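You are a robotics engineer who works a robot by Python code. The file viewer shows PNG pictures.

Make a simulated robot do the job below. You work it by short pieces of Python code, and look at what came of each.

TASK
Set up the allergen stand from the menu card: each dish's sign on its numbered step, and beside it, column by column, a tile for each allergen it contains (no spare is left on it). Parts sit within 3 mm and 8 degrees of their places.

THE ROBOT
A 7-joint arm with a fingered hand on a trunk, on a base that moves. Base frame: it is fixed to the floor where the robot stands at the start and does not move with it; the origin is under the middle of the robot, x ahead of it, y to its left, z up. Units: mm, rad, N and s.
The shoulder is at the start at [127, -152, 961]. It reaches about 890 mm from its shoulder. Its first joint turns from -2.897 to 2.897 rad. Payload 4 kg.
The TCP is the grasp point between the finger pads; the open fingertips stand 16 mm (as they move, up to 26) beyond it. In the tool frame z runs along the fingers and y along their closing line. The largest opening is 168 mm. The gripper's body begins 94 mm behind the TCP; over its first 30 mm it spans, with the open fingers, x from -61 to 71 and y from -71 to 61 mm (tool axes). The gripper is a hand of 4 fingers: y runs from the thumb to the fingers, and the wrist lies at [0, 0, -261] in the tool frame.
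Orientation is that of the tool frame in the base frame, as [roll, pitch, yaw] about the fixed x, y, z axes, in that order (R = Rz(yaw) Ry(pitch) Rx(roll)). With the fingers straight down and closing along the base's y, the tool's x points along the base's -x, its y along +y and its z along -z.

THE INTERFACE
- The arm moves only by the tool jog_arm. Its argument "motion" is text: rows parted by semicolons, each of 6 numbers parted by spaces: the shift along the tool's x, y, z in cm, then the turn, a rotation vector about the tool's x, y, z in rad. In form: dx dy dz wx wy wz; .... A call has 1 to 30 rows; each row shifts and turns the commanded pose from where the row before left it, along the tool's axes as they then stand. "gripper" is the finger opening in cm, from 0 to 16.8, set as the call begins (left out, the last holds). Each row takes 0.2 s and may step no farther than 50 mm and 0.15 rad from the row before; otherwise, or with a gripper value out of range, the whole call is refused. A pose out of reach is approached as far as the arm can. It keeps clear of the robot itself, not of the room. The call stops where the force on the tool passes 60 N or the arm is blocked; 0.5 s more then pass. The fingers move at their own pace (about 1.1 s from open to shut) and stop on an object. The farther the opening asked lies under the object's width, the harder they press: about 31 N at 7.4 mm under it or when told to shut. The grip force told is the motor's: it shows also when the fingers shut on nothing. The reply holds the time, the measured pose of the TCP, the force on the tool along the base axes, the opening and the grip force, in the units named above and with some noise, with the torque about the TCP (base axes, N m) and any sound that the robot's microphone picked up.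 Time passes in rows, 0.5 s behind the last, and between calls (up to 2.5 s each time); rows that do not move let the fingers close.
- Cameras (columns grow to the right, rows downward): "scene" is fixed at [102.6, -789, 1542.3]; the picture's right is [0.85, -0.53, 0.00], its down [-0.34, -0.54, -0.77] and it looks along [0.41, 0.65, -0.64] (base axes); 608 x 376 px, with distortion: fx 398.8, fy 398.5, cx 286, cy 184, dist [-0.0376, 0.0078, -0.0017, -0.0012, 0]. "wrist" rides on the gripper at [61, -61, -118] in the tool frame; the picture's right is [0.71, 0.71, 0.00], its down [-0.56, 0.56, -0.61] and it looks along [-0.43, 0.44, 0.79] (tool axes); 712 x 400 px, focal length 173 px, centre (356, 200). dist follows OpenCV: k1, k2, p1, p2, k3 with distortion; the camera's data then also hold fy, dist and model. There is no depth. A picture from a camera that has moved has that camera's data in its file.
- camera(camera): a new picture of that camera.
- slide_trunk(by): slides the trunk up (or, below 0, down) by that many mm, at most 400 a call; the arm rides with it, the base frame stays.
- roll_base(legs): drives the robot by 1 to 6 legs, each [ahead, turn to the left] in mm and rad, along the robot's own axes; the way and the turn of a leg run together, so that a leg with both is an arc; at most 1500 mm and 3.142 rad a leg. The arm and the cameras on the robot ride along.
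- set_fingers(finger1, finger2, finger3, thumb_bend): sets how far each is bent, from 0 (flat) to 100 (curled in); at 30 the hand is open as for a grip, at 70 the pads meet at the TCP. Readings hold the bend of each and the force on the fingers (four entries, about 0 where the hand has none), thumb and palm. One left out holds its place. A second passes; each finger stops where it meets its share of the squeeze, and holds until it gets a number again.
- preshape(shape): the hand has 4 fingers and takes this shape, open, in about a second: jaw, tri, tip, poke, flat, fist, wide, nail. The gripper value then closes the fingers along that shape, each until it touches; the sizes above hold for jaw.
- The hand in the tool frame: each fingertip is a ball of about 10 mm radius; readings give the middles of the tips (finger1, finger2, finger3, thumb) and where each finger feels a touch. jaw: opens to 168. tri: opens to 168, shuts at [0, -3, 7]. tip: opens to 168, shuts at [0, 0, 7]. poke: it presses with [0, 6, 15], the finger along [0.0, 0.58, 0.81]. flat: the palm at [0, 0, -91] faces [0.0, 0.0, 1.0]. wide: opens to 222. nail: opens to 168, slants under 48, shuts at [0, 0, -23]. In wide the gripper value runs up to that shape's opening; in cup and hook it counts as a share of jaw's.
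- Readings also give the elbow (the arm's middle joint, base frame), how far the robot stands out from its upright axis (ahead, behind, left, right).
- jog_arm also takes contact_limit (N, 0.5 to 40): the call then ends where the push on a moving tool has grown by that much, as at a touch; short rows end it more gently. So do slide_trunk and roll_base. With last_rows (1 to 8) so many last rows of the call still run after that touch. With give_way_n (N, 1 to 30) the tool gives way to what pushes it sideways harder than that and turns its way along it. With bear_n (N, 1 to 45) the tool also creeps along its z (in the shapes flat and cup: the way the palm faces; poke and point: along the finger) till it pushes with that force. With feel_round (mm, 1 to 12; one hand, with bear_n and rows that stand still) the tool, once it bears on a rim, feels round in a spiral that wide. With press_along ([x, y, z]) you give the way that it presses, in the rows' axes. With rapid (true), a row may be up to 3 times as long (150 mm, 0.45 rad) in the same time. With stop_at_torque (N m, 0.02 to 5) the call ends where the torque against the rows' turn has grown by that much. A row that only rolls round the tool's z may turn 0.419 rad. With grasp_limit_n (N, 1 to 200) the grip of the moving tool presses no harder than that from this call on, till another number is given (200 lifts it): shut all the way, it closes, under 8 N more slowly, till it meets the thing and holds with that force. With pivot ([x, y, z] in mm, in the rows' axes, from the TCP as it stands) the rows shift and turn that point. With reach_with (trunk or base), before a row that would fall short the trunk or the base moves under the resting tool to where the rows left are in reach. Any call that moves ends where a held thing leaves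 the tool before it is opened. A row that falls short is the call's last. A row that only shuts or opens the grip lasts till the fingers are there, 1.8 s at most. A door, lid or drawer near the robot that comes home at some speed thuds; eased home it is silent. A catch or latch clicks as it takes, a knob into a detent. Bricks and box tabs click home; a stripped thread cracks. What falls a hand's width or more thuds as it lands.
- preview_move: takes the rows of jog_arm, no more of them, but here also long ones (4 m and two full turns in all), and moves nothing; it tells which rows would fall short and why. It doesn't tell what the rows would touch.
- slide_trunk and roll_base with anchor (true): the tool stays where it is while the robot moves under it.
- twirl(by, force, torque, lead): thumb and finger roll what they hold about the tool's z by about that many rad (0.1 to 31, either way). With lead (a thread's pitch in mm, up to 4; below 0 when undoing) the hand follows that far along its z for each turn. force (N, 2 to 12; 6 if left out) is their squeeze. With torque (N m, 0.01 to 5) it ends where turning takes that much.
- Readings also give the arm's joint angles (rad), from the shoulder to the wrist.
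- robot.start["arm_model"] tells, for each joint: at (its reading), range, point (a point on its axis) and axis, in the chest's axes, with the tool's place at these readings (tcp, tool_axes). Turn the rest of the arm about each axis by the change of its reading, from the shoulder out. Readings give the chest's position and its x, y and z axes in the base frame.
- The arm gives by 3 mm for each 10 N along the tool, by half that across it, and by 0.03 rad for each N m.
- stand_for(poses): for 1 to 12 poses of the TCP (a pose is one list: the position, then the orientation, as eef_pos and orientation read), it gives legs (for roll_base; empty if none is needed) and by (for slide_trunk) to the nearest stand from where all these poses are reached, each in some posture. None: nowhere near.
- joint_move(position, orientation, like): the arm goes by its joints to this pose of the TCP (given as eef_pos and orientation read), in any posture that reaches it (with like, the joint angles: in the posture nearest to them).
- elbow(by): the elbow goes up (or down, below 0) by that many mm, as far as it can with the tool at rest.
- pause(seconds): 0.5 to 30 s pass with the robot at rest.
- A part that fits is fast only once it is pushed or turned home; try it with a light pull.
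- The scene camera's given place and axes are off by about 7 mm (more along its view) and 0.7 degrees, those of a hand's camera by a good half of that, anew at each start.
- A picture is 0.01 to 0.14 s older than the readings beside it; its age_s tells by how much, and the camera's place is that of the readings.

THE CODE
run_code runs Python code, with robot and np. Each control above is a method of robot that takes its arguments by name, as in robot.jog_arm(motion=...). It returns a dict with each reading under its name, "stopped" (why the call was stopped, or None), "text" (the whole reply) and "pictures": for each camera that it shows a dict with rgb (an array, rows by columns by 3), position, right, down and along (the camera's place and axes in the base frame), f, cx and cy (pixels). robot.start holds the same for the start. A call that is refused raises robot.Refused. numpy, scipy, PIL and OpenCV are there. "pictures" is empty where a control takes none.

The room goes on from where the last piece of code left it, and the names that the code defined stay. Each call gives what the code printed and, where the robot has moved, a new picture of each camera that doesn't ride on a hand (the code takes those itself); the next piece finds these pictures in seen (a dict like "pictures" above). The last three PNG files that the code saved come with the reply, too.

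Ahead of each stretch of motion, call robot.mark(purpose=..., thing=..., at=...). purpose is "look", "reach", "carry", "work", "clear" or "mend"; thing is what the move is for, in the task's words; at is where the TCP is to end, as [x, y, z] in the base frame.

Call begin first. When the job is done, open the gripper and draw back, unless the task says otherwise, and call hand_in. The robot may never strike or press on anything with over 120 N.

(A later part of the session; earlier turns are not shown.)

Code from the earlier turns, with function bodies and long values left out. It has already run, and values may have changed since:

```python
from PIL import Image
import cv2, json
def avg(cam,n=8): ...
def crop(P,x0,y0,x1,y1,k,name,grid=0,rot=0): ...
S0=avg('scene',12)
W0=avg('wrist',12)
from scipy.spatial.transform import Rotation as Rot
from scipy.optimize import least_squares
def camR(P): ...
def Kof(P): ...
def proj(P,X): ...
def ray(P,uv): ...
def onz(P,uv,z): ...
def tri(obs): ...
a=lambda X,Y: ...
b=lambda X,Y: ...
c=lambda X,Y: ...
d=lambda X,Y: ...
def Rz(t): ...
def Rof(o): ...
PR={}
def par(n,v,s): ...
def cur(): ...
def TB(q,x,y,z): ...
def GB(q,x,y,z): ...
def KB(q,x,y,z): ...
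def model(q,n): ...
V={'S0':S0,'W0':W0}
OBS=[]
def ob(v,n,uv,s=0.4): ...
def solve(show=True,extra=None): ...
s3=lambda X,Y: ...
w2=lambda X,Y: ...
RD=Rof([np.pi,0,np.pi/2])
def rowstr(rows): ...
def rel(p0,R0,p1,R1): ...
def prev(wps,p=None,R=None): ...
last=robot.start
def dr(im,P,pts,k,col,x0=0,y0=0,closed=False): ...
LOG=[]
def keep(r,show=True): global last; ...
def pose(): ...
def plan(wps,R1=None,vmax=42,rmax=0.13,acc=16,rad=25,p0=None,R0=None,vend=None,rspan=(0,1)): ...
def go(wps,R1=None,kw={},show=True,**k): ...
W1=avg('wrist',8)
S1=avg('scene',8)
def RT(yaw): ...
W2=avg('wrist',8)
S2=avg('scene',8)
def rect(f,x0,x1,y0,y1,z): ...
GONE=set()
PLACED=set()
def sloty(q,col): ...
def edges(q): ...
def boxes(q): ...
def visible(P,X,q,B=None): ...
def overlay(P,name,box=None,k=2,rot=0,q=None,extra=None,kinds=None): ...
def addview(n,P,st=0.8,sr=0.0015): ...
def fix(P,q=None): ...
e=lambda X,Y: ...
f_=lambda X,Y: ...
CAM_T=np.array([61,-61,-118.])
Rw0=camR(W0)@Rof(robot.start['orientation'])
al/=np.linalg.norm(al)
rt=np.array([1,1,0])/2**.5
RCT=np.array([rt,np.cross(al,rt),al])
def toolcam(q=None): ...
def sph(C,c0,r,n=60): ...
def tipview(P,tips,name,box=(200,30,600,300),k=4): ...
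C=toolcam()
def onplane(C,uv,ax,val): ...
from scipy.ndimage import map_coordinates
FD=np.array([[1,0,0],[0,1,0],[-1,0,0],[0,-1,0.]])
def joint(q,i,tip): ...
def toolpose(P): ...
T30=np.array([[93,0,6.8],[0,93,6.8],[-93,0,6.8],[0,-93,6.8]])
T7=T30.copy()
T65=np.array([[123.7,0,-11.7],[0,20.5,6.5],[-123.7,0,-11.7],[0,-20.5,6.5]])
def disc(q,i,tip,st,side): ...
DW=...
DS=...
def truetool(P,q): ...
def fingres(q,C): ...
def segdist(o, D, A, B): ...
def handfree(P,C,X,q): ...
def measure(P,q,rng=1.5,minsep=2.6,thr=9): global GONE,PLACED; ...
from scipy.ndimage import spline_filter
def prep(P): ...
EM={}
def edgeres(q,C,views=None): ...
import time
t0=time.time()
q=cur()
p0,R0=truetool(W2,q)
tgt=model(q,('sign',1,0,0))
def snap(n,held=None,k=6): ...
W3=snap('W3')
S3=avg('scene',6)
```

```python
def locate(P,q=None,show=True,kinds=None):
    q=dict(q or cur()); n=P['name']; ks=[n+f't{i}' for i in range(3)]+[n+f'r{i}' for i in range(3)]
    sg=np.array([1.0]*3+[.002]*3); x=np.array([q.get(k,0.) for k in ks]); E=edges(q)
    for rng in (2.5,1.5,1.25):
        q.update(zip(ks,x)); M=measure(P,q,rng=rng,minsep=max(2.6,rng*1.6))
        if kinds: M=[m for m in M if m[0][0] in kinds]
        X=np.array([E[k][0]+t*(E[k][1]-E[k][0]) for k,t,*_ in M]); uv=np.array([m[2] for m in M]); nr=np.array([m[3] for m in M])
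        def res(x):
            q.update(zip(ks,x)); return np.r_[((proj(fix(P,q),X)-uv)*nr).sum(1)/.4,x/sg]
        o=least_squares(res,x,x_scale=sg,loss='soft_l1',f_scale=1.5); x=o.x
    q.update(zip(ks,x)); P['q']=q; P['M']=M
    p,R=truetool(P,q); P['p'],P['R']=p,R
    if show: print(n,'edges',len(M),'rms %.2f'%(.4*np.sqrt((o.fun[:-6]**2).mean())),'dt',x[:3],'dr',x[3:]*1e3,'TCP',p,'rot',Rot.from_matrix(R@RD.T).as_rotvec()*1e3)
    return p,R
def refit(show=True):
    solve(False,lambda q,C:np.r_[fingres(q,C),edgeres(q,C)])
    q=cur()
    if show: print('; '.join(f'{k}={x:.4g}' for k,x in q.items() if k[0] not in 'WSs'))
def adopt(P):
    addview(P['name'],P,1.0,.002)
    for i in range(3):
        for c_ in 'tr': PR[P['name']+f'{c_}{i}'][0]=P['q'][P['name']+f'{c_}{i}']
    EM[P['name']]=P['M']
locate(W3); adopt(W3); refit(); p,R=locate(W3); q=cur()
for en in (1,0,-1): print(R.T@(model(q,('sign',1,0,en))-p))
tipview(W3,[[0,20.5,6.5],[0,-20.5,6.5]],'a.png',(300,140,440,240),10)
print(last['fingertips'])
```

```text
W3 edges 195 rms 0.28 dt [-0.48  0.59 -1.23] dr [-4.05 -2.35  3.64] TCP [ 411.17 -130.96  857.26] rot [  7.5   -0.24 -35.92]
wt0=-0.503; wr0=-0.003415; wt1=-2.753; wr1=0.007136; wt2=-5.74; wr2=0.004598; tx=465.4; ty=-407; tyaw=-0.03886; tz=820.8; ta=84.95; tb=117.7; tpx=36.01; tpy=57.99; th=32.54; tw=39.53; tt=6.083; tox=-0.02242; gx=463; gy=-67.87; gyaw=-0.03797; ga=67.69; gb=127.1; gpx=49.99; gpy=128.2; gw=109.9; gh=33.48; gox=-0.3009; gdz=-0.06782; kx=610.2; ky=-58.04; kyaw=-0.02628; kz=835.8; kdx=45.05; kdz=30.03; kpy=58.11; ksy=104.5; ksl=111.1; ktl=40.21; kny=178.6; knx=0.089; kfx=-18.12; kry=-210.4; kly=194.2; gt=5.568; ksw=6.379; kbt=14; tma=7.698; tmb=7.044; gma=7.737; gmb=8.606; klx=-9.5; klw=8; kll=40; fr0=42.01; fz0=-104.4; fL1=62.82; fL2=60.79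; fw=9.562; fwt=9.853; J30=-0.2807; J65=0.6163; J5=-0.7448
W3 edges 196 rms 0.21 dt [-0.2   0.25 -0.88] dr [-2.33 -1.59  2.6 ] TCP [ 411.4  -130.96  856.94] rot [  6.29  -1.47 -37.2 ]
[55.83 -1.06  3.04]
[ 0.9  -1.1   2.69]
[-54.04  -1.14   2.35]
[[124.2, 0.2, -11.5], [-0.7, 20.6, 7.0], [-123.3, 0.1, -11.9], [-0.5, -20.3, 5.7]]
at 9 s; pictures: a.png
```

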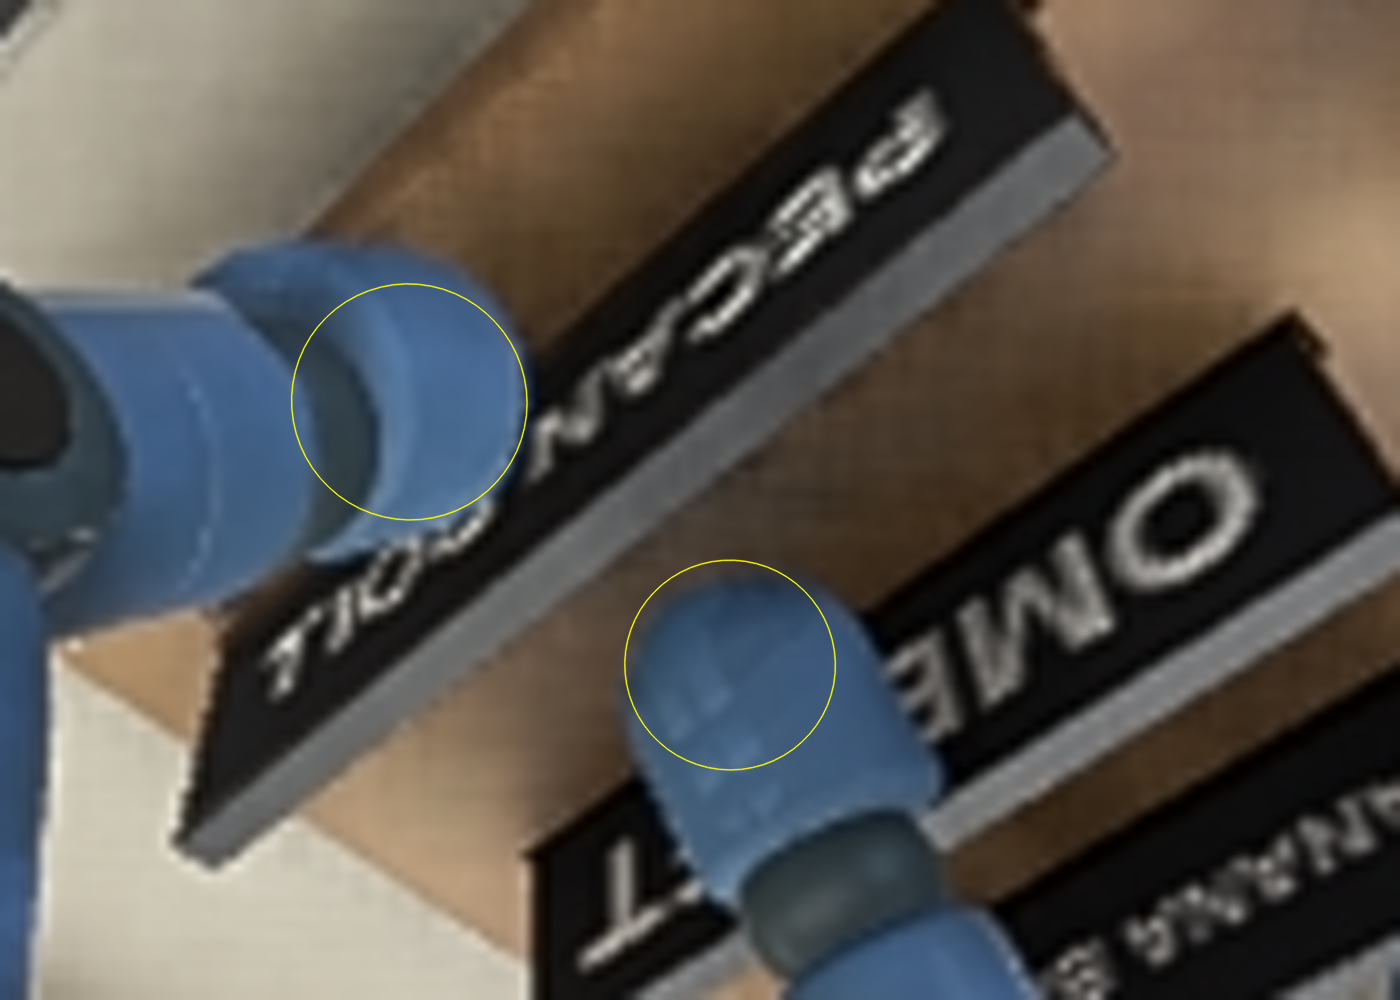

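```python
tgt=model(q,('sign',1,0,0))
go([tgt+[0,0,-0.3]],RT(q['gyaw']),p0=p,R0=R,vmax=5,acc=5)
keep(robot.jog_arm(motion='0 0 0 0 0 0',gripper=0,grasp_limit_n=14)); print(last['text'])
W4=snap('W4',held=110); W4['gone']={('sign',1,0)}; p,R=locate(W4)
for en in (1,0,-1): print(R.T@(model(q,('sign',1,0,en))-p))
tipview(W4,last['fingertips'],'a.png',(300,140,440,240),10)
```

```text
t 9.3 p [411.8, -129.7, 854.2] o [3.141, 0.004, 1.529] F [-0.8, 0.0, -0.2] w 22.3 gf 0.1 ff [0.1, 0.0, 0.0, 0.0, 0.0, 0.0]   
t 10.7 p [411.7, -129.7, 854.1] o [3.141, 0.004, 1.53] F [0.3, -0.3, 0.0] w 3.0 gf 13.8 ff [0.2, 12.9, 0.1, 0.0, 13.0, 0.0]   
time_s: 10.7
eef_pos: [411.7, -129.7, 854.1]
orientation: [3.141, 0.004, 1.53]
ft_force: [0.3, -0.3, 0.0]
mean force: [0.05, -0.24, 0.22]
torque: [-0.02, -0.01, -0.02]
width: 3.0
gripper_force: 13.8
shape: tip
bend: [9.0, 70.0, 9.0, 69.0]
finger forces: [0.2, 12.9, 0.1, 0.0, 13.0, 0.0]
fingertips: [[118.9, 0.6, -9.3], [0.1, 9.8, 6.2], [-119.3, -0.4, -9.2], [0.3, -10.7, 6.2]]
touch: [-, [0.6, 3.4, 5.6], -, [-0.3, -2.8, 5.9]]
joint angles: [1.318, -1.473, -0.15, 2.571, 0.005, 0.723, 0.194]
elbow: [199.9, -160.8, 1305.7]
joints allow a turn about the tool's z of: [2.793, -3.142]
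trunk travel left (down, up): [-526.0, 64.0]
robot x, y, heading: [100.3, 3.3, 0.0]
stands out: [373.0, 255.0, 267.0, 267.0]
chest position: [100.4, -0.1, 1041.1]
chest axes: [[1.0, 0.0, 0.0], [0.0, 1.0, 0.0], [0.0, 0.0, 1.0]]
W4 edges 143 rms 0.23 dt [-0.74  0.8  -0.23] dr [-2.33 -0.97  0.81] TCP [ 410.75 -129.6   854.07] rot [ -0.76   2.43 -37.86]
[54.52 -0.39 -0.23]
[-0.42 -0.39 -0.18]
[-55.35  -0.4   -0.14]
at 11 s; pictures: scene, a.png
```

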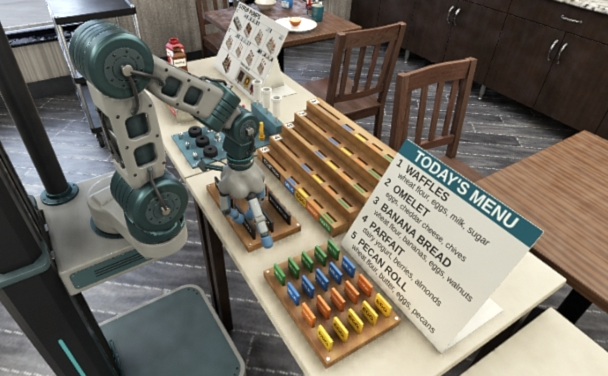

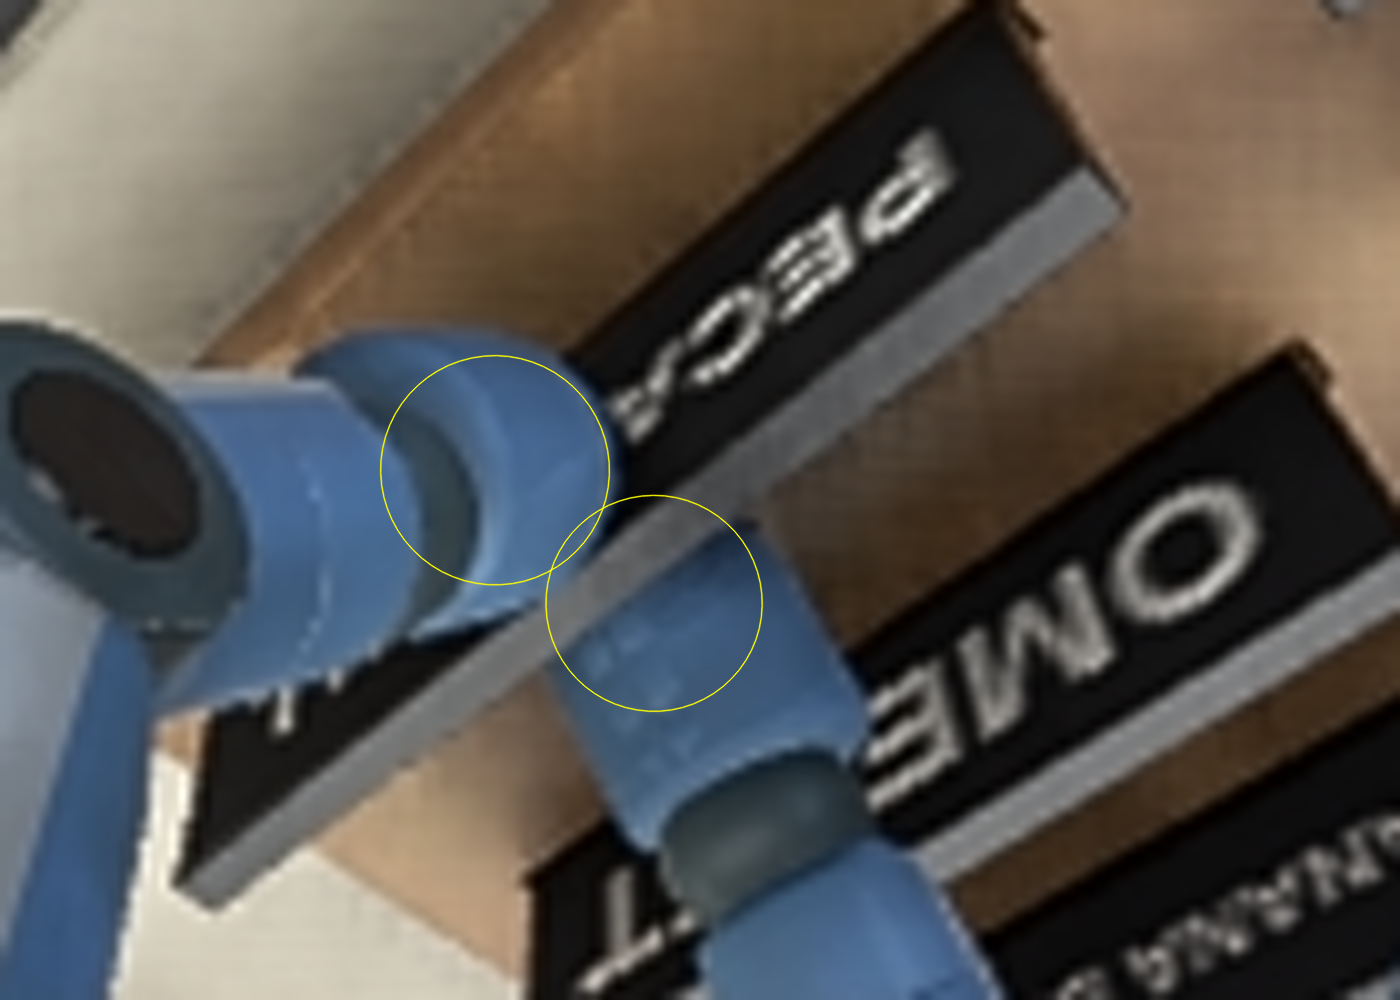

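```python
SC=fix(S0); s9=lambda X,Y:(200+X/9-.5,30+Y/9-.5)
print('pin top',tri([(SC,s9(552,832)),(fix(W1),f_(967,1088))]))
print('pin base',tri([(SC,(170+550/6-.5,60+470/6-.5)),(fix(W1),f_(958,1030))]))
print('mat edge',onz(fix(W2),e(1560,540),806),onz(fix(W2),e(1625,0),806),onz(SC,(170+137/6,60+648/6),806))
print('holder foot',onz(fix(W2),e(1637,520),806))
for y in (180,200,220,240,260):
    print(y,'holder corner',onplane(SC,s9(690,868),1,y),'tube',onplane(SC,s9(690,608),1,y+20))
crop(W1,370,230,450,300,12,'a.png',10); crop(W0,340,240,430,300,12,'b.png',10)
```

```text
pin top (array([677.2 , 247.26, 850.67]), [array([-0.1, -0. ]), array([-0.1, -0. ])])
pin base (array([804.42, 477.84, 619.97]), [array([-0.4,  0. ]), array([-0.3,  0.1])])
mat edge [696.38 171.62 806.  ] [532.9  175.99 806.  ] [400.3  182.37 806.  ]
holder foot [704.29 187.57 806.  ]
180 holder corner [696.7  180.   863.31] tube [708.87 200.   954.96]
200 holder corner [709.09 200.   849.31] tube [721.25 220.   943.11]
220 holder corner [721.47 220.   835.3 ] tube [733.64 240.   931.26]
240 holder corner [733.86 240.   821.3 ] tube [746.02 260.   919.41]
260 holder corner [746.25 260.   807.29] tube [758.4  280.   907.56]
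at 11 s; pictures: a.png, b.png
```

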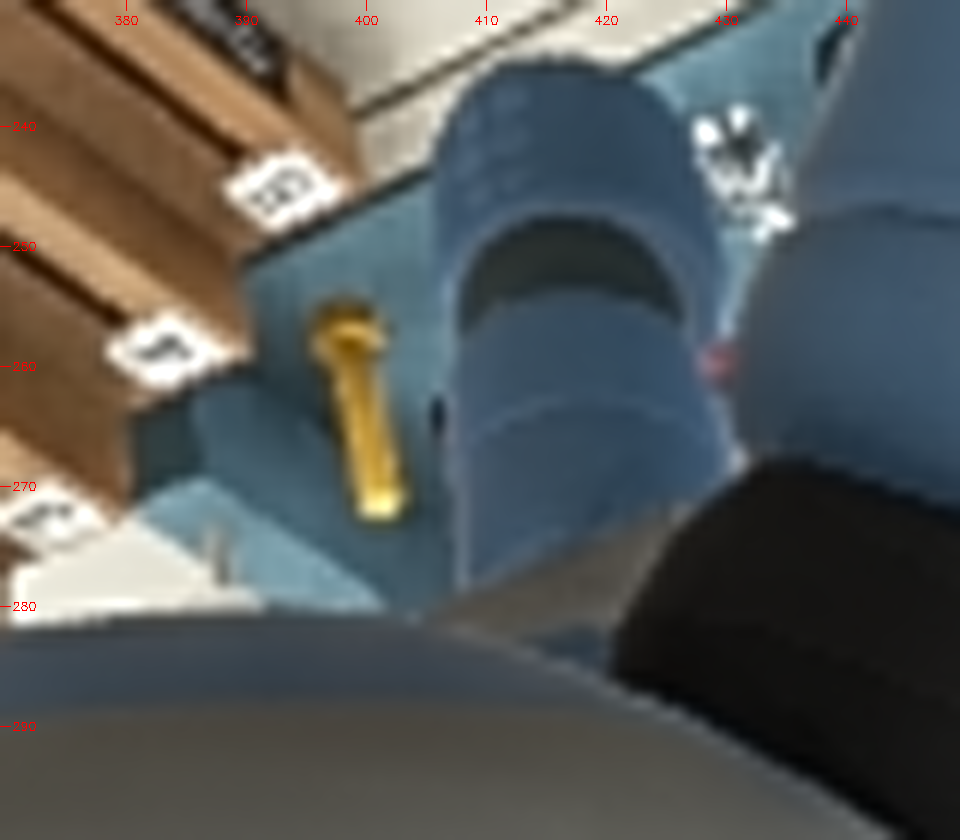

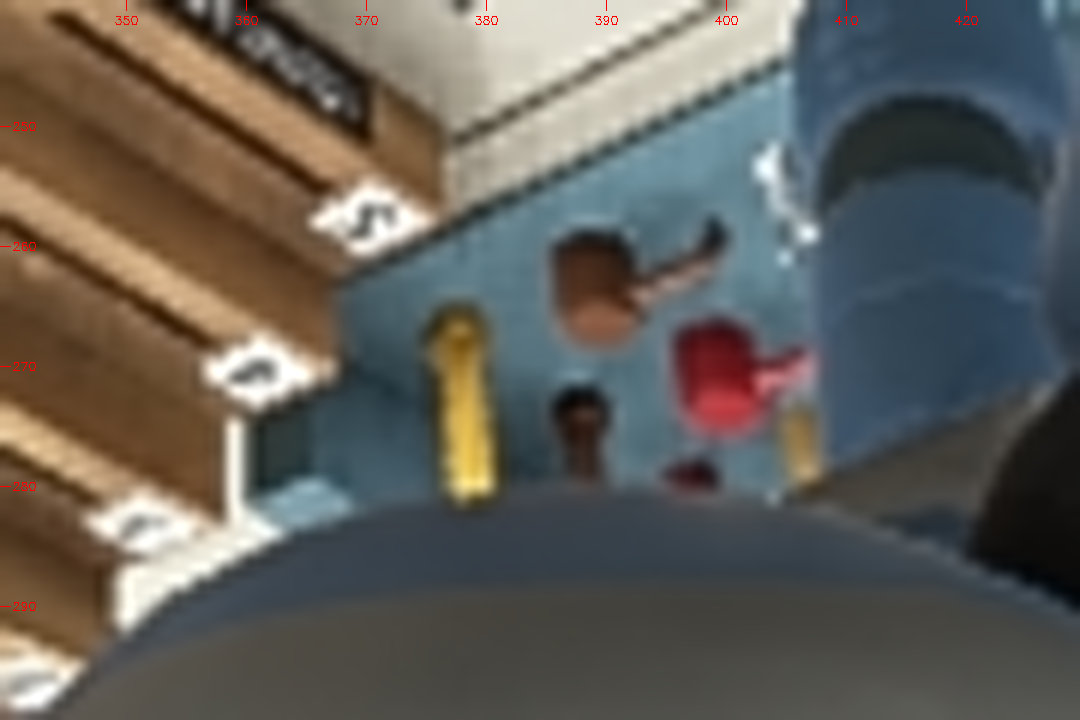

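```python
GONE.add(('sign',1,0))
sl=model(q,('slot',5,-1,0)); print(sl)
robot.mark(purpose='carry',thing='PECAN ROLL sign',at=[float(x) for x in sl+[0,0,38]])
go([[p[0],p[1],928],[sl[0],sl[1],928],sl+[0,0,62]],RT(q['kyaw']),p0=p,R0=R,rspan=(.25,.9),vmax=40,acc=12)
print(last['fingertips'],last.get('touch'))
W5=snap('W5',held=110); p,R=locate(W5)
overlay(W5,'w.png',(280,90,540,290),6,rot=2,q=W5['q'],kinds=('slot','step','lab'))
S5=avg('scene',6); crop(S5,225,95,335,215,10,'s.png')
```

```text
[612.98  46.42 835.79]
t 13.8 p [614.1, 47.5, 897.2] o [3.134, 0.003, 1.538] F [0.8, -0.6, 0.0] w 2.3 gf 14.3 ff [0.0, 13.1, 0.0, 0.0, 13.2, 0.0]   
[[98.4, 0.1, 4.9], [0.1, 9.8, 6.2], [-97.1, 0.0, 5.2], [0.3, -8.6, 5.7]] [None, [0.3, 2.9, 6.9], None, [0.8, -2.4, 6.0]]
W5 edges 316 rms 0.45 dt [-0.8   0.4   0.04] dr [-1.16 -2.55 -0.17] TCP [613.51  47.53 897.56] rot [  0.53  -4.75 -32.34]
at 14 s; pictures: scene, w.png, s.png
```

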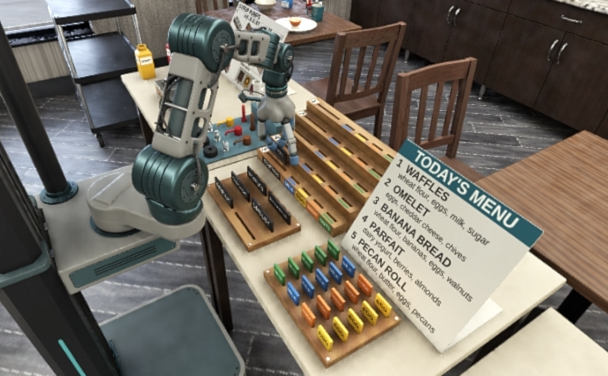

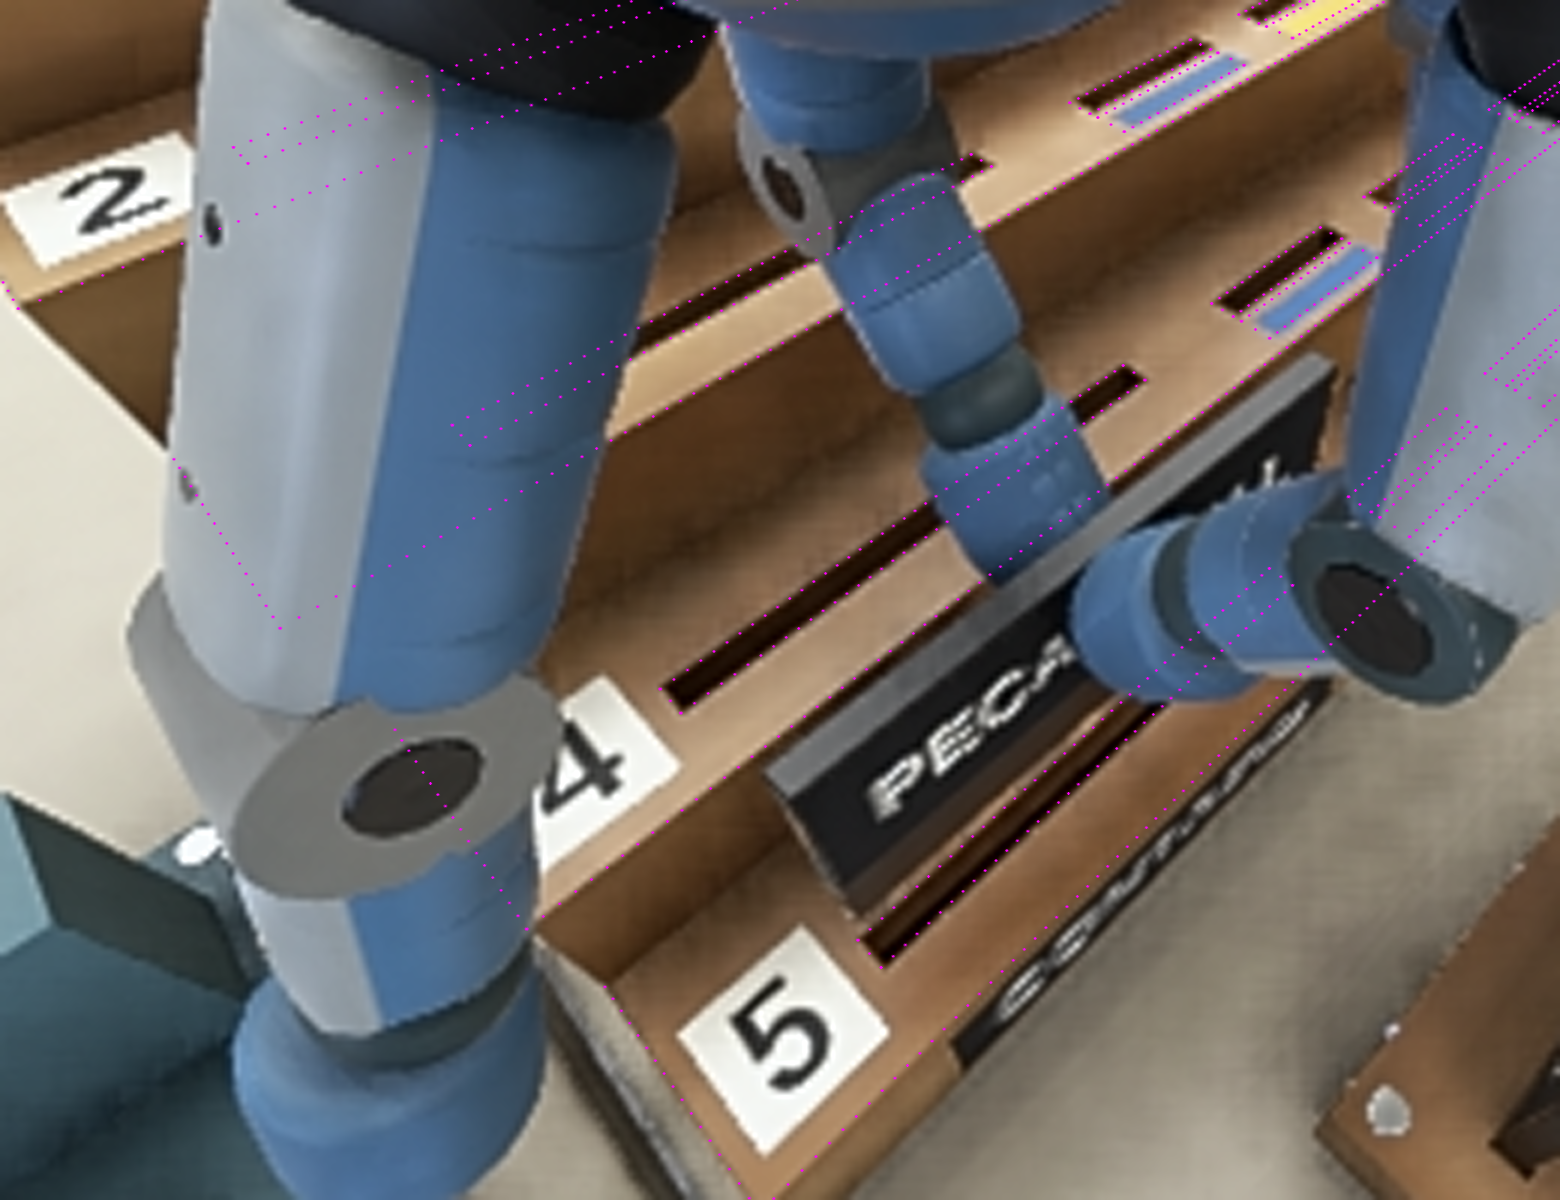

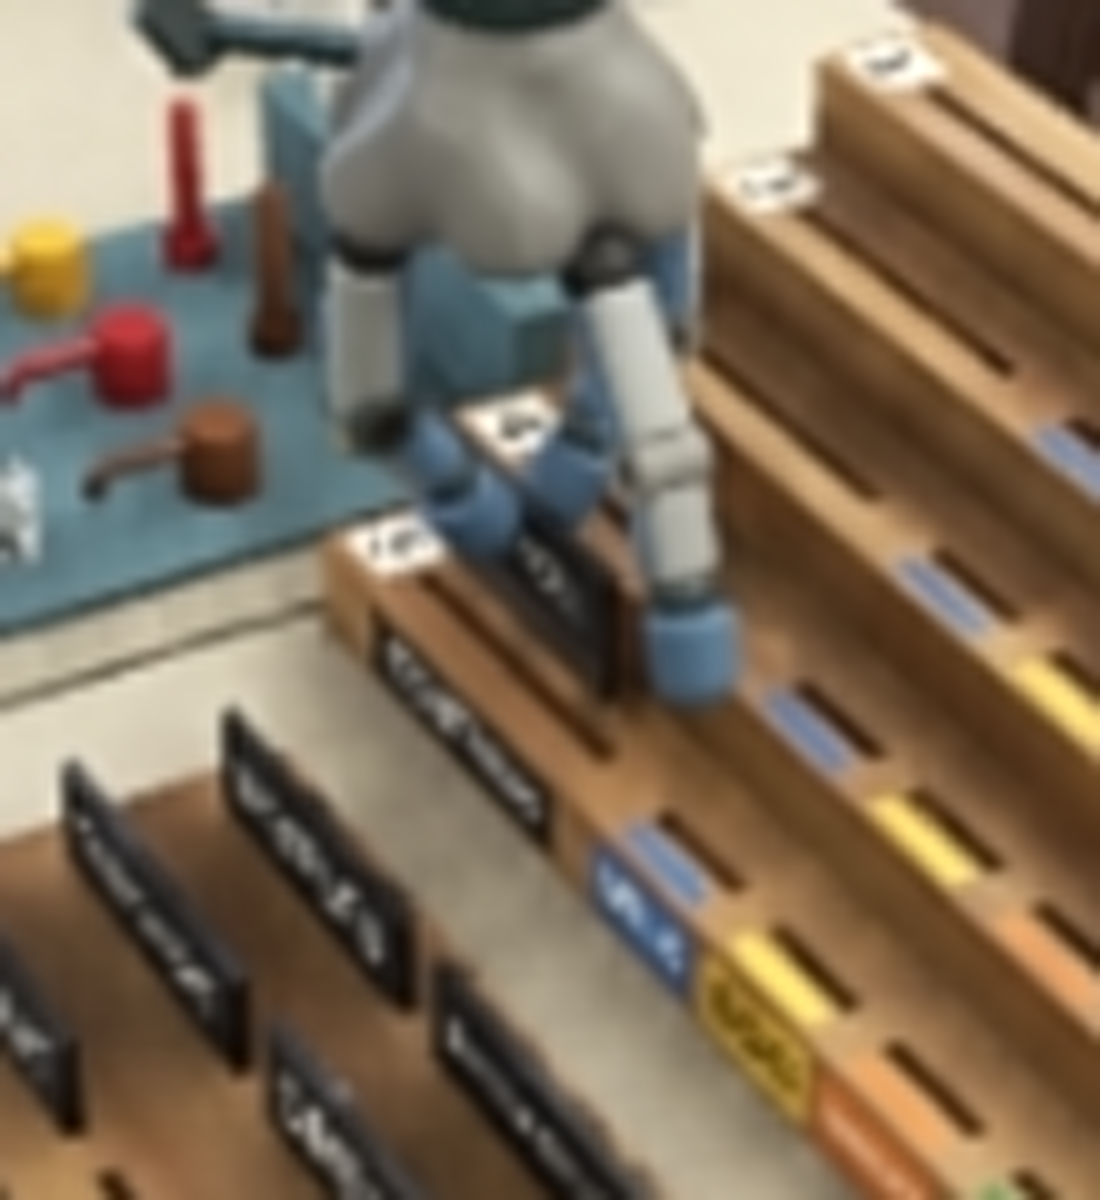

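```python
print(last['text'])
for n,v,s in [('ktl',42,4),('klx',-10.5,2),('klw',6,2),('kll',40,3)]: PR[n]=[v,v,s]
locate(W5); adopt(W5); adopt(W4); refit(); p,R=locate(W5); EM['W5']=W5['M']; refit(); p,R=locate(W5); q=cur()
Ct=toolcam(q)
crop(W5,300,120,430,240,11,'a.png',10)
```

```text
time_s: 13.8
eef_pos: [614.1, 47.5, 897.2]
orientation: [3.134, 0.003, 1.538]
ft_force: [0.8, -0.6, 0.0]
torque: [0.02, 0.02, 0.0]
width: 2.3
gripper_force: 14.3
shape: tip
bend: [26.0, 70.0, 27.0, 69.0]
finger forces: [0.0, 13.1, 0.0, 0.0, 13.2, 0.0]
fingertips: [[98.4, 0.1, 4.9], [0.1, 9.8, 6.2], [-97.1, 0.0, 5.2], [0.3, -8.6, 5.7]]
touch: [-, [0.3, 2.9, 6.9], -, [0.8, -2.4, 6.0]]
joint angles: [0.972, -1.45, 0.412, 1.686, 0.01, 1.038, 0.503]
elbow: [375.2, -72.4, 1270.7]
joints allow a turn about the tool's z of: [2.443, -3.491]
trunk travel left (down, up): [-526.0, 64.0]
robot x, y, heading: [100.2, 3.3, 0.0]
stands out: [575.0, 255.0, 267.0, 267.0]
chest position: [99.3, -0.2, 1046.2]
chest axes: [[1.0, -0.0001, 0.0001], [0.0001, 1.0, 0.0001], [-0.0001, -0.0001, 1.0]]
W5 edges 316 rms 0.45 dt [-0.82  0.4   0.02] dr [-1.06 -2.63 -0.24] TCP [613.5   47.53 897.59] rot [  0.53  -4.89 -32.35]
wt0=-0.5804; wr0=-0.003366; wt1=-2.716; wr1=0.006575; wt2=-5.666; wr2=0.004616; tx=465.2; ty=-406.9; tyaw=-0.0393; tz=821; ta=84.86; tb=117.7; tpx=35.99; tpy=57.91; th=32.99; tw=39.43; tt=6.108; tox=0.08356; gx=463.2; gy=-67.69; gyaw=-0.03765; ga=67.71; gb=127.2; gpx=50.1; gpy=128.2; gw=110; gh=33.02; gox=-0.1215; gdz=-0.1331; kx=610; ky=-58.2; kyaw=-0.02638; kz=835.9; kdx=45.07; kdz=30.03; kpy=58.06; ksy=104.7; ksl=111; ktl=40.38; kny=178.8; knx=0.1752; kfx=-18.11; kry=-210.1; kly=194.5; gt=5.762; ksw=6.518; kbt=14; tma=7.519; tmb=7.088; gma=7.689; gmb=8.163; klx=-10.5; klw=6; kll=38.49; fr0=42.06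; fz0=-104.5; fL1=62.82; fL2=60.83; fw=9.564; fwt=9.841; J30=-0.2816; J65=0.6151; J5=-0.7456
W5 edges 314 rms 0.36 dt [-0.19  0.01  0.36] dr [ 0.01 -0.72  0.21] TCP [613.77  47.73 897.18] rot [ -1.47  -4.36 -33.17]
wt0=-0.6014; wr0=-0.003383; wt1=-2.687; wr1=0.006425; wt2=-5.643; wr2=0.00472; tx=465.3; ty=-406.8; tyaw=-0.03912; tz=821; ta=84.85; tb=117.7; tpx=35.99; tpy=57.92; th=32.99; tw=39.46; tt=6.097; tox=0.06756; gx=463.2; gy=-67.71; gyaw=-0.03748; ga=67.72; gb=127.2; gpx=50.09; gpy=128.2; gw=110; gh=33.01; gox=-0.1275; gdz=-0.1349; kx=609.9; ky=-58.2; kyaw=-0.02625; kz=836; kdx=45.09; kdz=30.03; kpy=58.06; ksy=104.7; ksl=111; ktl=40.31; kny=178.8; knx=0.1348; kfx=-18.24; kry=-210; kly=194.5; gt=5.747; ksw=6.494; kbt=14; tma=7.518; tmb=7.094; gma=7.676; gmb=8.186; klx=-10.5; klw=6; kll=38.48; fr0=42.08; fz0=-104.5; fL1=62.82; fL2=60.85; fw=9.554; fwt=9.818; J30=-0.282; J65=0.6147; J5=-0.746
W5 edges 315 rms 0.35 dt [-0.22 -0.03  0.33] dr [ 0.12 -0.66  0.15] TCP [613.72  47.73 897.18] rot [ -1.56  -4.43 -33.25]
at 14 s; pictures: a.png
```

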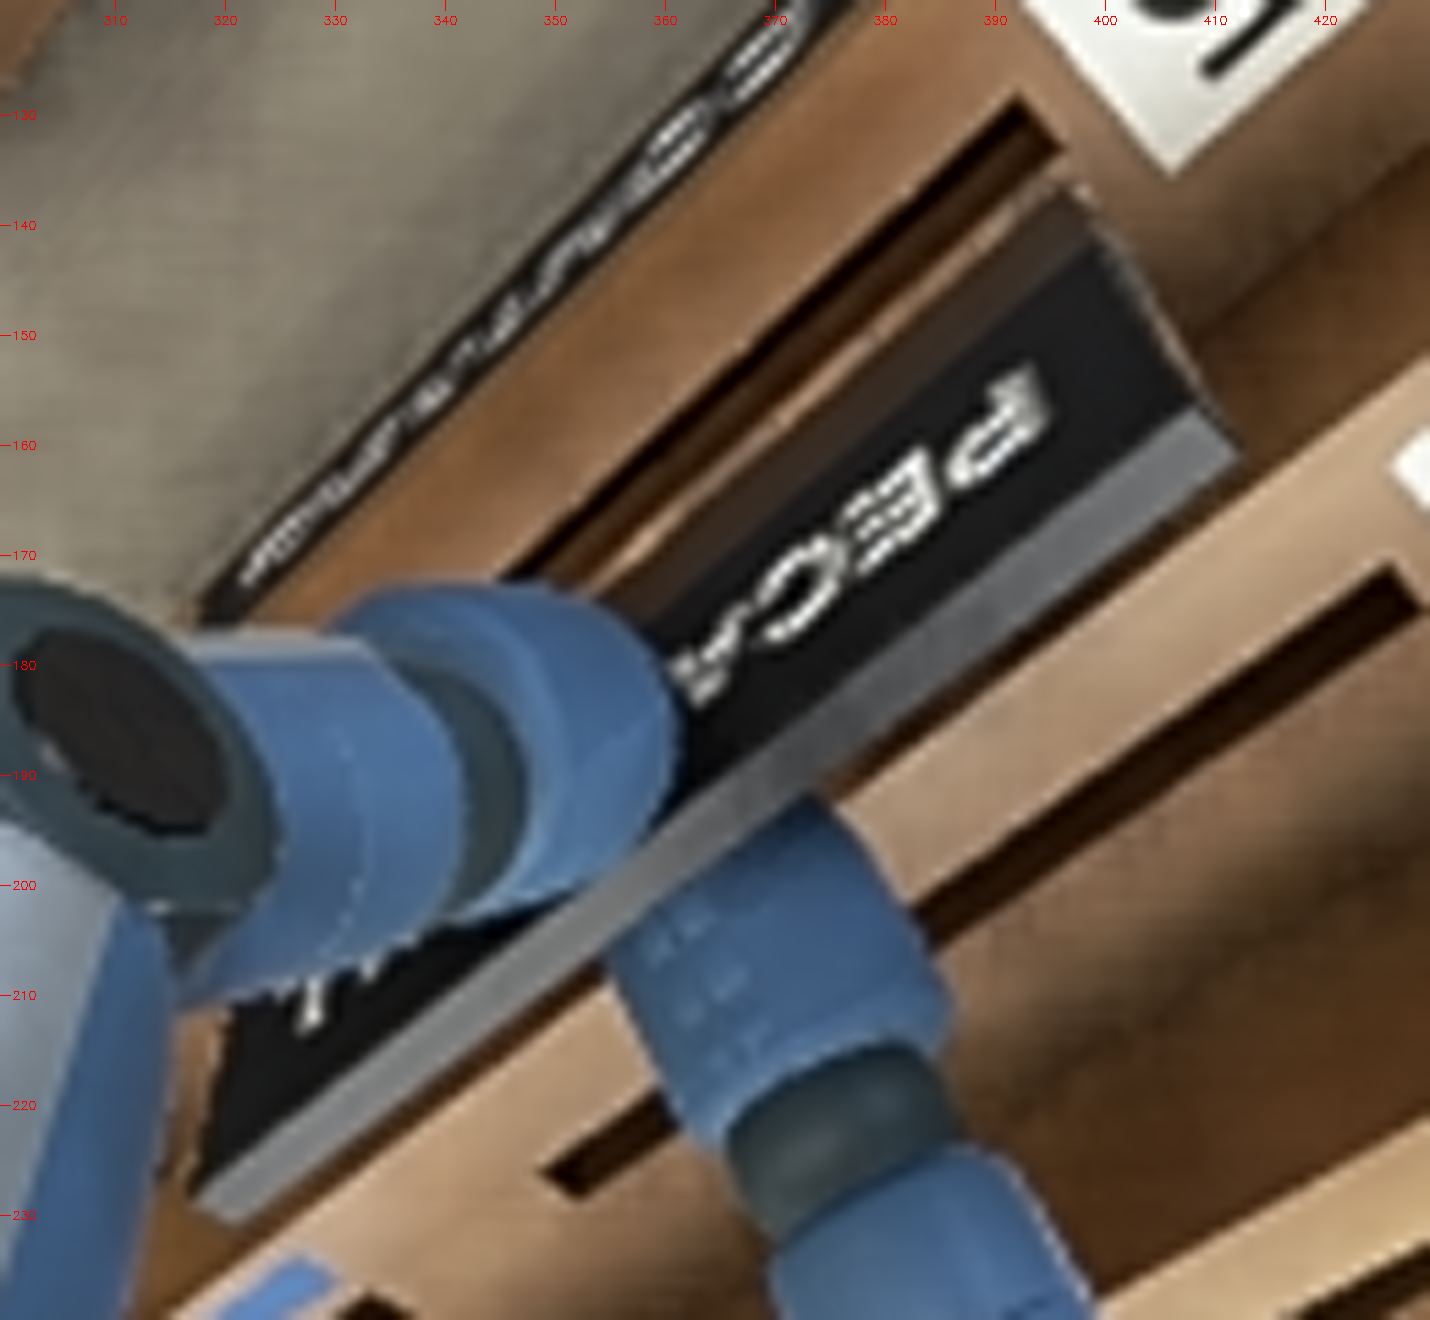

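```python
g=lambda X,Y:(300+X/11-.5,120+Y/11-.5)
for nm,uv,y in [('TLf',(1243,458),3),('TLn',(1195,408),-3),('TRn',(192,1195),-3),('TRf',(235,1225),3),('BLn',(1062,185),-3),('Bmid',(592,590),-3),('printL',(1100,247),-3),('Rmid',(230,1010),-3)]:
    print(nm,onplane(Ct,g(*uv),1,y))
for en in (1,-1): print('slot end in tool',R.T@(model(q,('slot',5,-1,en))-p))
C5=fix(S5,q)
for uv in [(612,702),(615,580)]:
    X=onplane(C5,(225+uv[0]/10-.5,95+uv[1]/10-.5),1,47.7-55); print('scene',X,R.T@(X-p))
W5b=avg('wrist',16); im=W5b['rgb']; crop((im/255)**.6*255,380,120,420,170,24,'a.png',5)
crop((im/255)**.6*255,170,80,330,260,7,'b.png',10)
```

```text
TLf [53.99  3.   -2.59]
TLn [53.9  -3.   -4.05]
TRn [-53.02  -3.    -3.2 ]
TRf [-54.86   3.    -1.76]
BLn [53.27 -3.   41.82]
Bmid [-3.05 -3.   43.89]
printL [53.54 -3.   26.42]
Rmid [-54.6   -3.    22.94]
slot end in tool [54.29 -1.67 61.14]
slot end in tool [-56.69  -0.9   61.3 ]
scene [613.14  -7.3  855.83] [-54.96   1.06  41.44]
scene [613.31  -7.3  898.33] [-55.01   1.42  -1.05]
at 14 s; pictures: a.png, b.png
```

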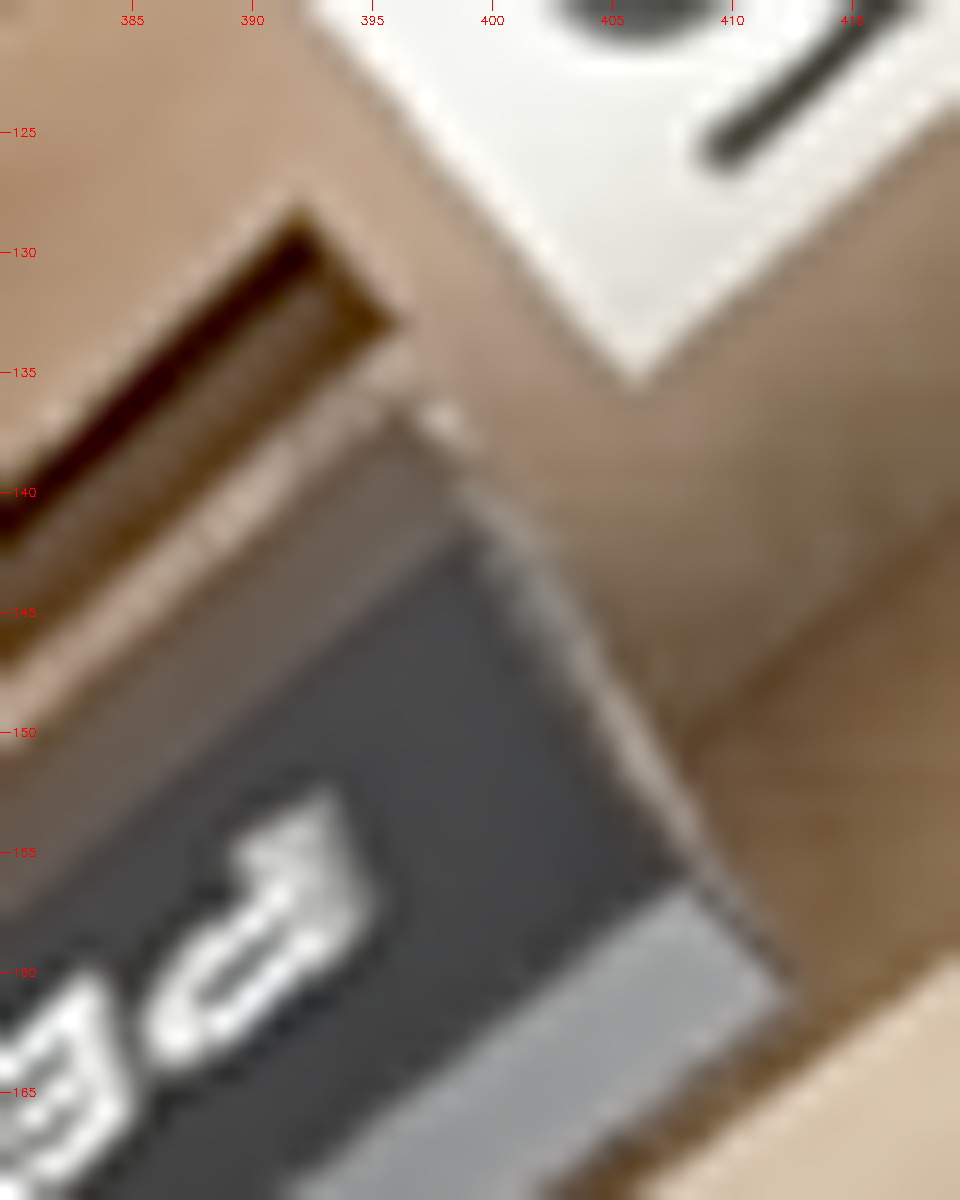

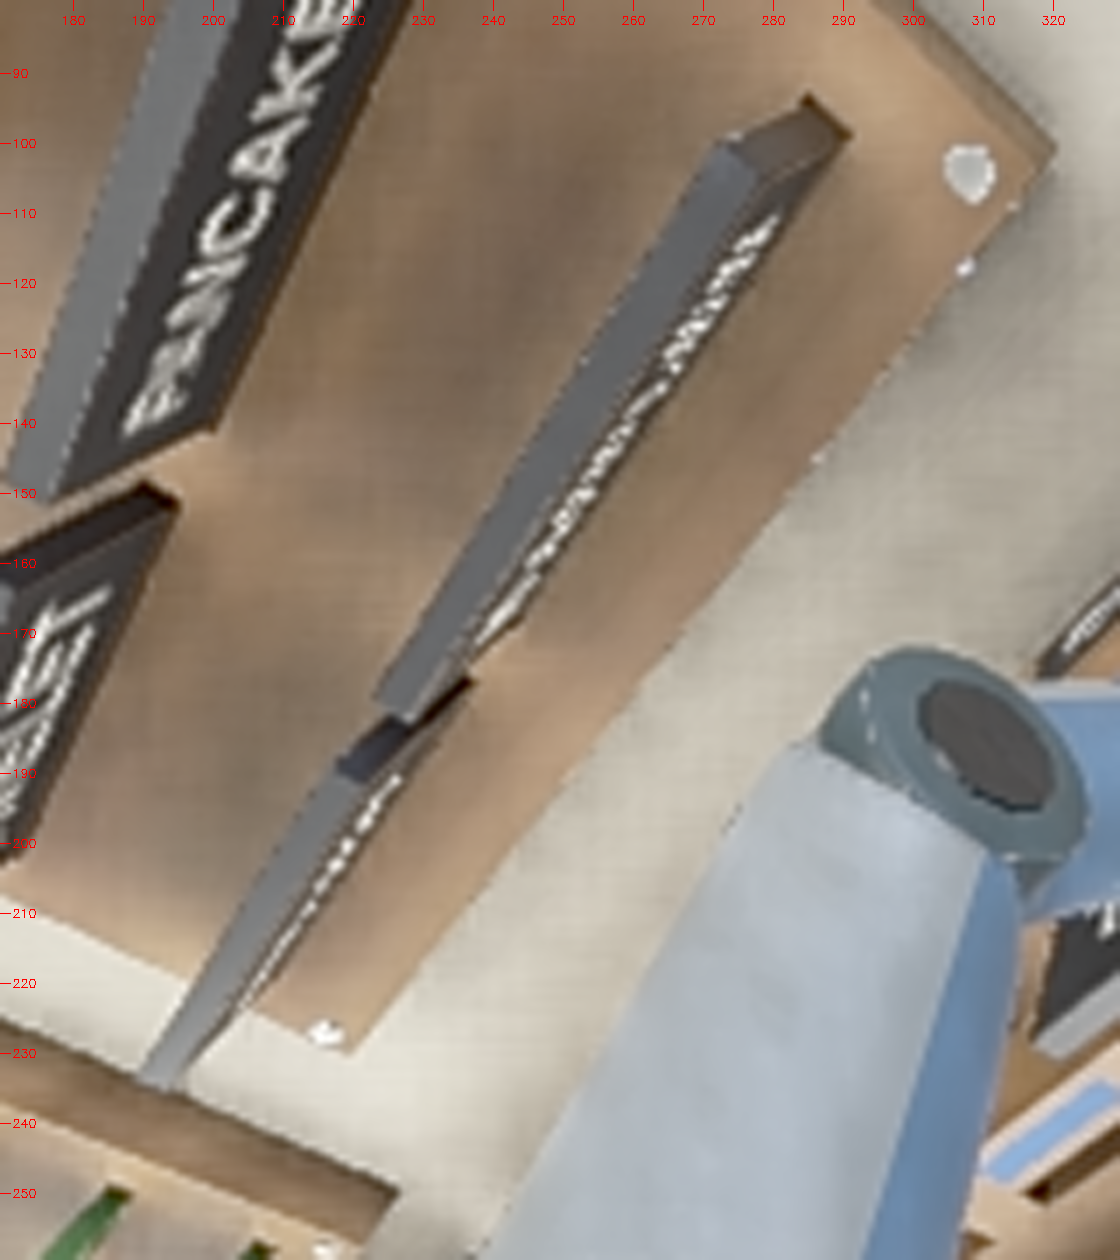

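```python
def edgeoff(P,uv,nr,tg,rng,thr=7):
    s=np.arange(-rng-1,rng+1.01,.25); g_=uv+s[:,None,None]*nr+np.array([-1,0,1.])[None,:,None]*tg
    pr=np.stack([map_coordinates(P['spl'][ch],[g_[...,1],g_[...,0]],order=3,prefilter=False).mean(1) for ch in range(3)],1)
    gr=np.linalg.norm(pr[4:]-pr[:-4],axis=1)/3**.5; ss=s[2:-2]; j=gr.argmax()
    if j<1 or j>len(gr)-2 or gr[j]<thr: return None
    return ss[j]+.25*(gr[j-1]-gr[j+1])/(2*(gr[j-1]-2*gr[j]+gr[j+1]))
def heldpts(x,L,Hh,T=6.):
    # x: offset of the top centre (3), rotation (3) in the tool frame
    Rr=Rot.from_rotvec(x[3:6]).as_matrix(); f=lambda *v: x[:3]+Rr@v; h=L/2; t=T/2
    return {'tn':(f(-h,-t,0),f(h,-t,0)),'tf':(f(-h,t,0),f(h,t,0)),'tl':(f(h,-t,0),f(h,t,0)),'tr':(f(-h,-t,0),f(-h,t,0)),
            'vr':(f(-h,-t,0),f(-h,-t,Hh)),'vl':(f(h,t,0),f(h,t,Hh)),'b':(f(-h,-t,Hh),f(h,-t,Hh))},f
def heldfit(P,L,Hh=45,x0=None,skip=(),sig=(2,.8,3,.02,.03,.02),fitH=False,show=True,name=None,rngs=(2.5,1.5,1.25)):
    Ct=toolcam(cur()); xp=np.r_[np.zeros(6) if x0 is None else x0[:6],Hh]; x=xp.copy(); xp[[1,3,5]]=0; sg=np.r_[sig,2 if fitH else .01]
    o=Ct['position']; tips=np.array(P['tips'],float); q=cur()
    for rng in rngs:
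        E,_=heldpts(x,L,x[6]); M=[]
        for k,(A,B) in E.items():
            if k in skip: continue
            uv=proj(Ct,[A,B]); ln=np.linalg.norm(uv[1]-uv[0]); tg=(uv[1]-uv[0])/ln; nr=np.array([-tg[1],tg[0]]); m=max(1,int(ln/3.5))
            for t in (np.arange(m)+1)/(m+1):
                X=A+t*(B-A); D=(X-o)[None]
                if segdist(o,D,tips[3],joint(q,3,tips[3]))[0]<14.5 or segdist(o,D,tips[3]*[1,1,0]+[0,-2,4],tips[3]+[0,-8,-12])[0]<15.5: continue
                u=proj(Ct,X)[0]; of=edgeoff(P,u,nr,tg,rng)
                if of is not None: M.append((k,t,u+of*nr,nr))
        def res(x):
            E,_=heldpts(x,L,x[6]); X=np.array([E[k][0]+t*(E[k][1]-E[k][0]) for k,t,*_ in M])
            return np.r_[((proj(Ct,X)-[m[2] for m in M])*[m[3] for m in M]).sum(1)/.4,(x-xp)/sg]
        oo=least_squares(res,x,x_scale=sg,loss='soft_l1',f_scale=1.2); x=oo.x
    E,f=heldpts(x,L,x[6]); P['hx']=x
    if show: print('held',x[:3],'rot',x[3:6]*1e3,'H %.1f'%x[6],'bottom',f(0,0,x[6]),{k:(sum(m[0]==k for m in M),round(float(np.mean([.4*r for m,r in zip(M,oo.fun) if m[0]==k] or [0])),2)) for k in E})
    if name:
        x0_,y0_,k=300,115,10; im=cv2.resize(np.clip(P['rgb'],0,255).astype(np.uint8)[y0_:245,x0_:430],None,fx=k,fy=k,interpolation=cv2.INTER_CUBIC)
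        for A,B in E.values(): dr(im,Ct,np.array([A,B]),k,(255,0,255),x0_,y0_)
        for m in M: cv2.circle(im,tuple(int(v) for v in (m[2]+.5-[x0_,y0_])*k),2,(0,255,0),-1)
        Image.fromarray(np.rot90(im,2)).save(name)
    return x,f
p4,R4=locate(W4); print('model sign in tool',[R4.T@(model(q,('sign',1,0,en))-p4) for en in (1,-1)])
heldfit(W4,110,Hh=33,skip=('b',),name='b.png')
x,fh=heldfit(W5,110,fitH=True,name='a.png')
for en in (1,-1): print('slot end in tool',R.T@(model(q,('slot',5,-1,en))-p), fh(55*en,0,x[6]))
```

```text
W4 edges 144 rms 0.25 dt [-0.49  0.35 -0.07] dr [-0.78 -1.01  0.52] TCP [ 410.89 -129.37  853.81] rot [ -1.73   1.2  -38.05]
model sign in tool [array([54.48, -0.3 , -0.16]), array([-55.5 ,  -0.24,   0.04])]
held [-1.3   1.54  0.08] rot [80.1   9.85 -7.45] H 33.0 bottom [-0.99 -1.1  32.97] {'tn': (23, -0.19), 'tf': (32, 0.15), 'tl': (1, -0.05), 'tr': (1, -0.73), 'vr': (4, -0.11), 'vl': (6, 0.03), 'b': (0, 0.0)}
held [-1.79  2.11  0.83] rot [58.47 -6.75  3.76] H 45.4 bottom [-2.09 -0.55 46.15] {'tn': (22, -0.13), 'tf': (28, 0.11), 'tl': (1, 0.35), 'tr': (1, -0.39), 'vr': (3, -0.16), 'vl': (7, -0.05), 'b': (13, -0.0)}
slot end in tool [54.29 -1.67 61.14] [52.91 -0.35 46.53]
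slot end in tool [-56.69  -0.9   61.3 ] [-57.09  -0.74  45.78]
at 14 s; pictures: b.png, a.png
```

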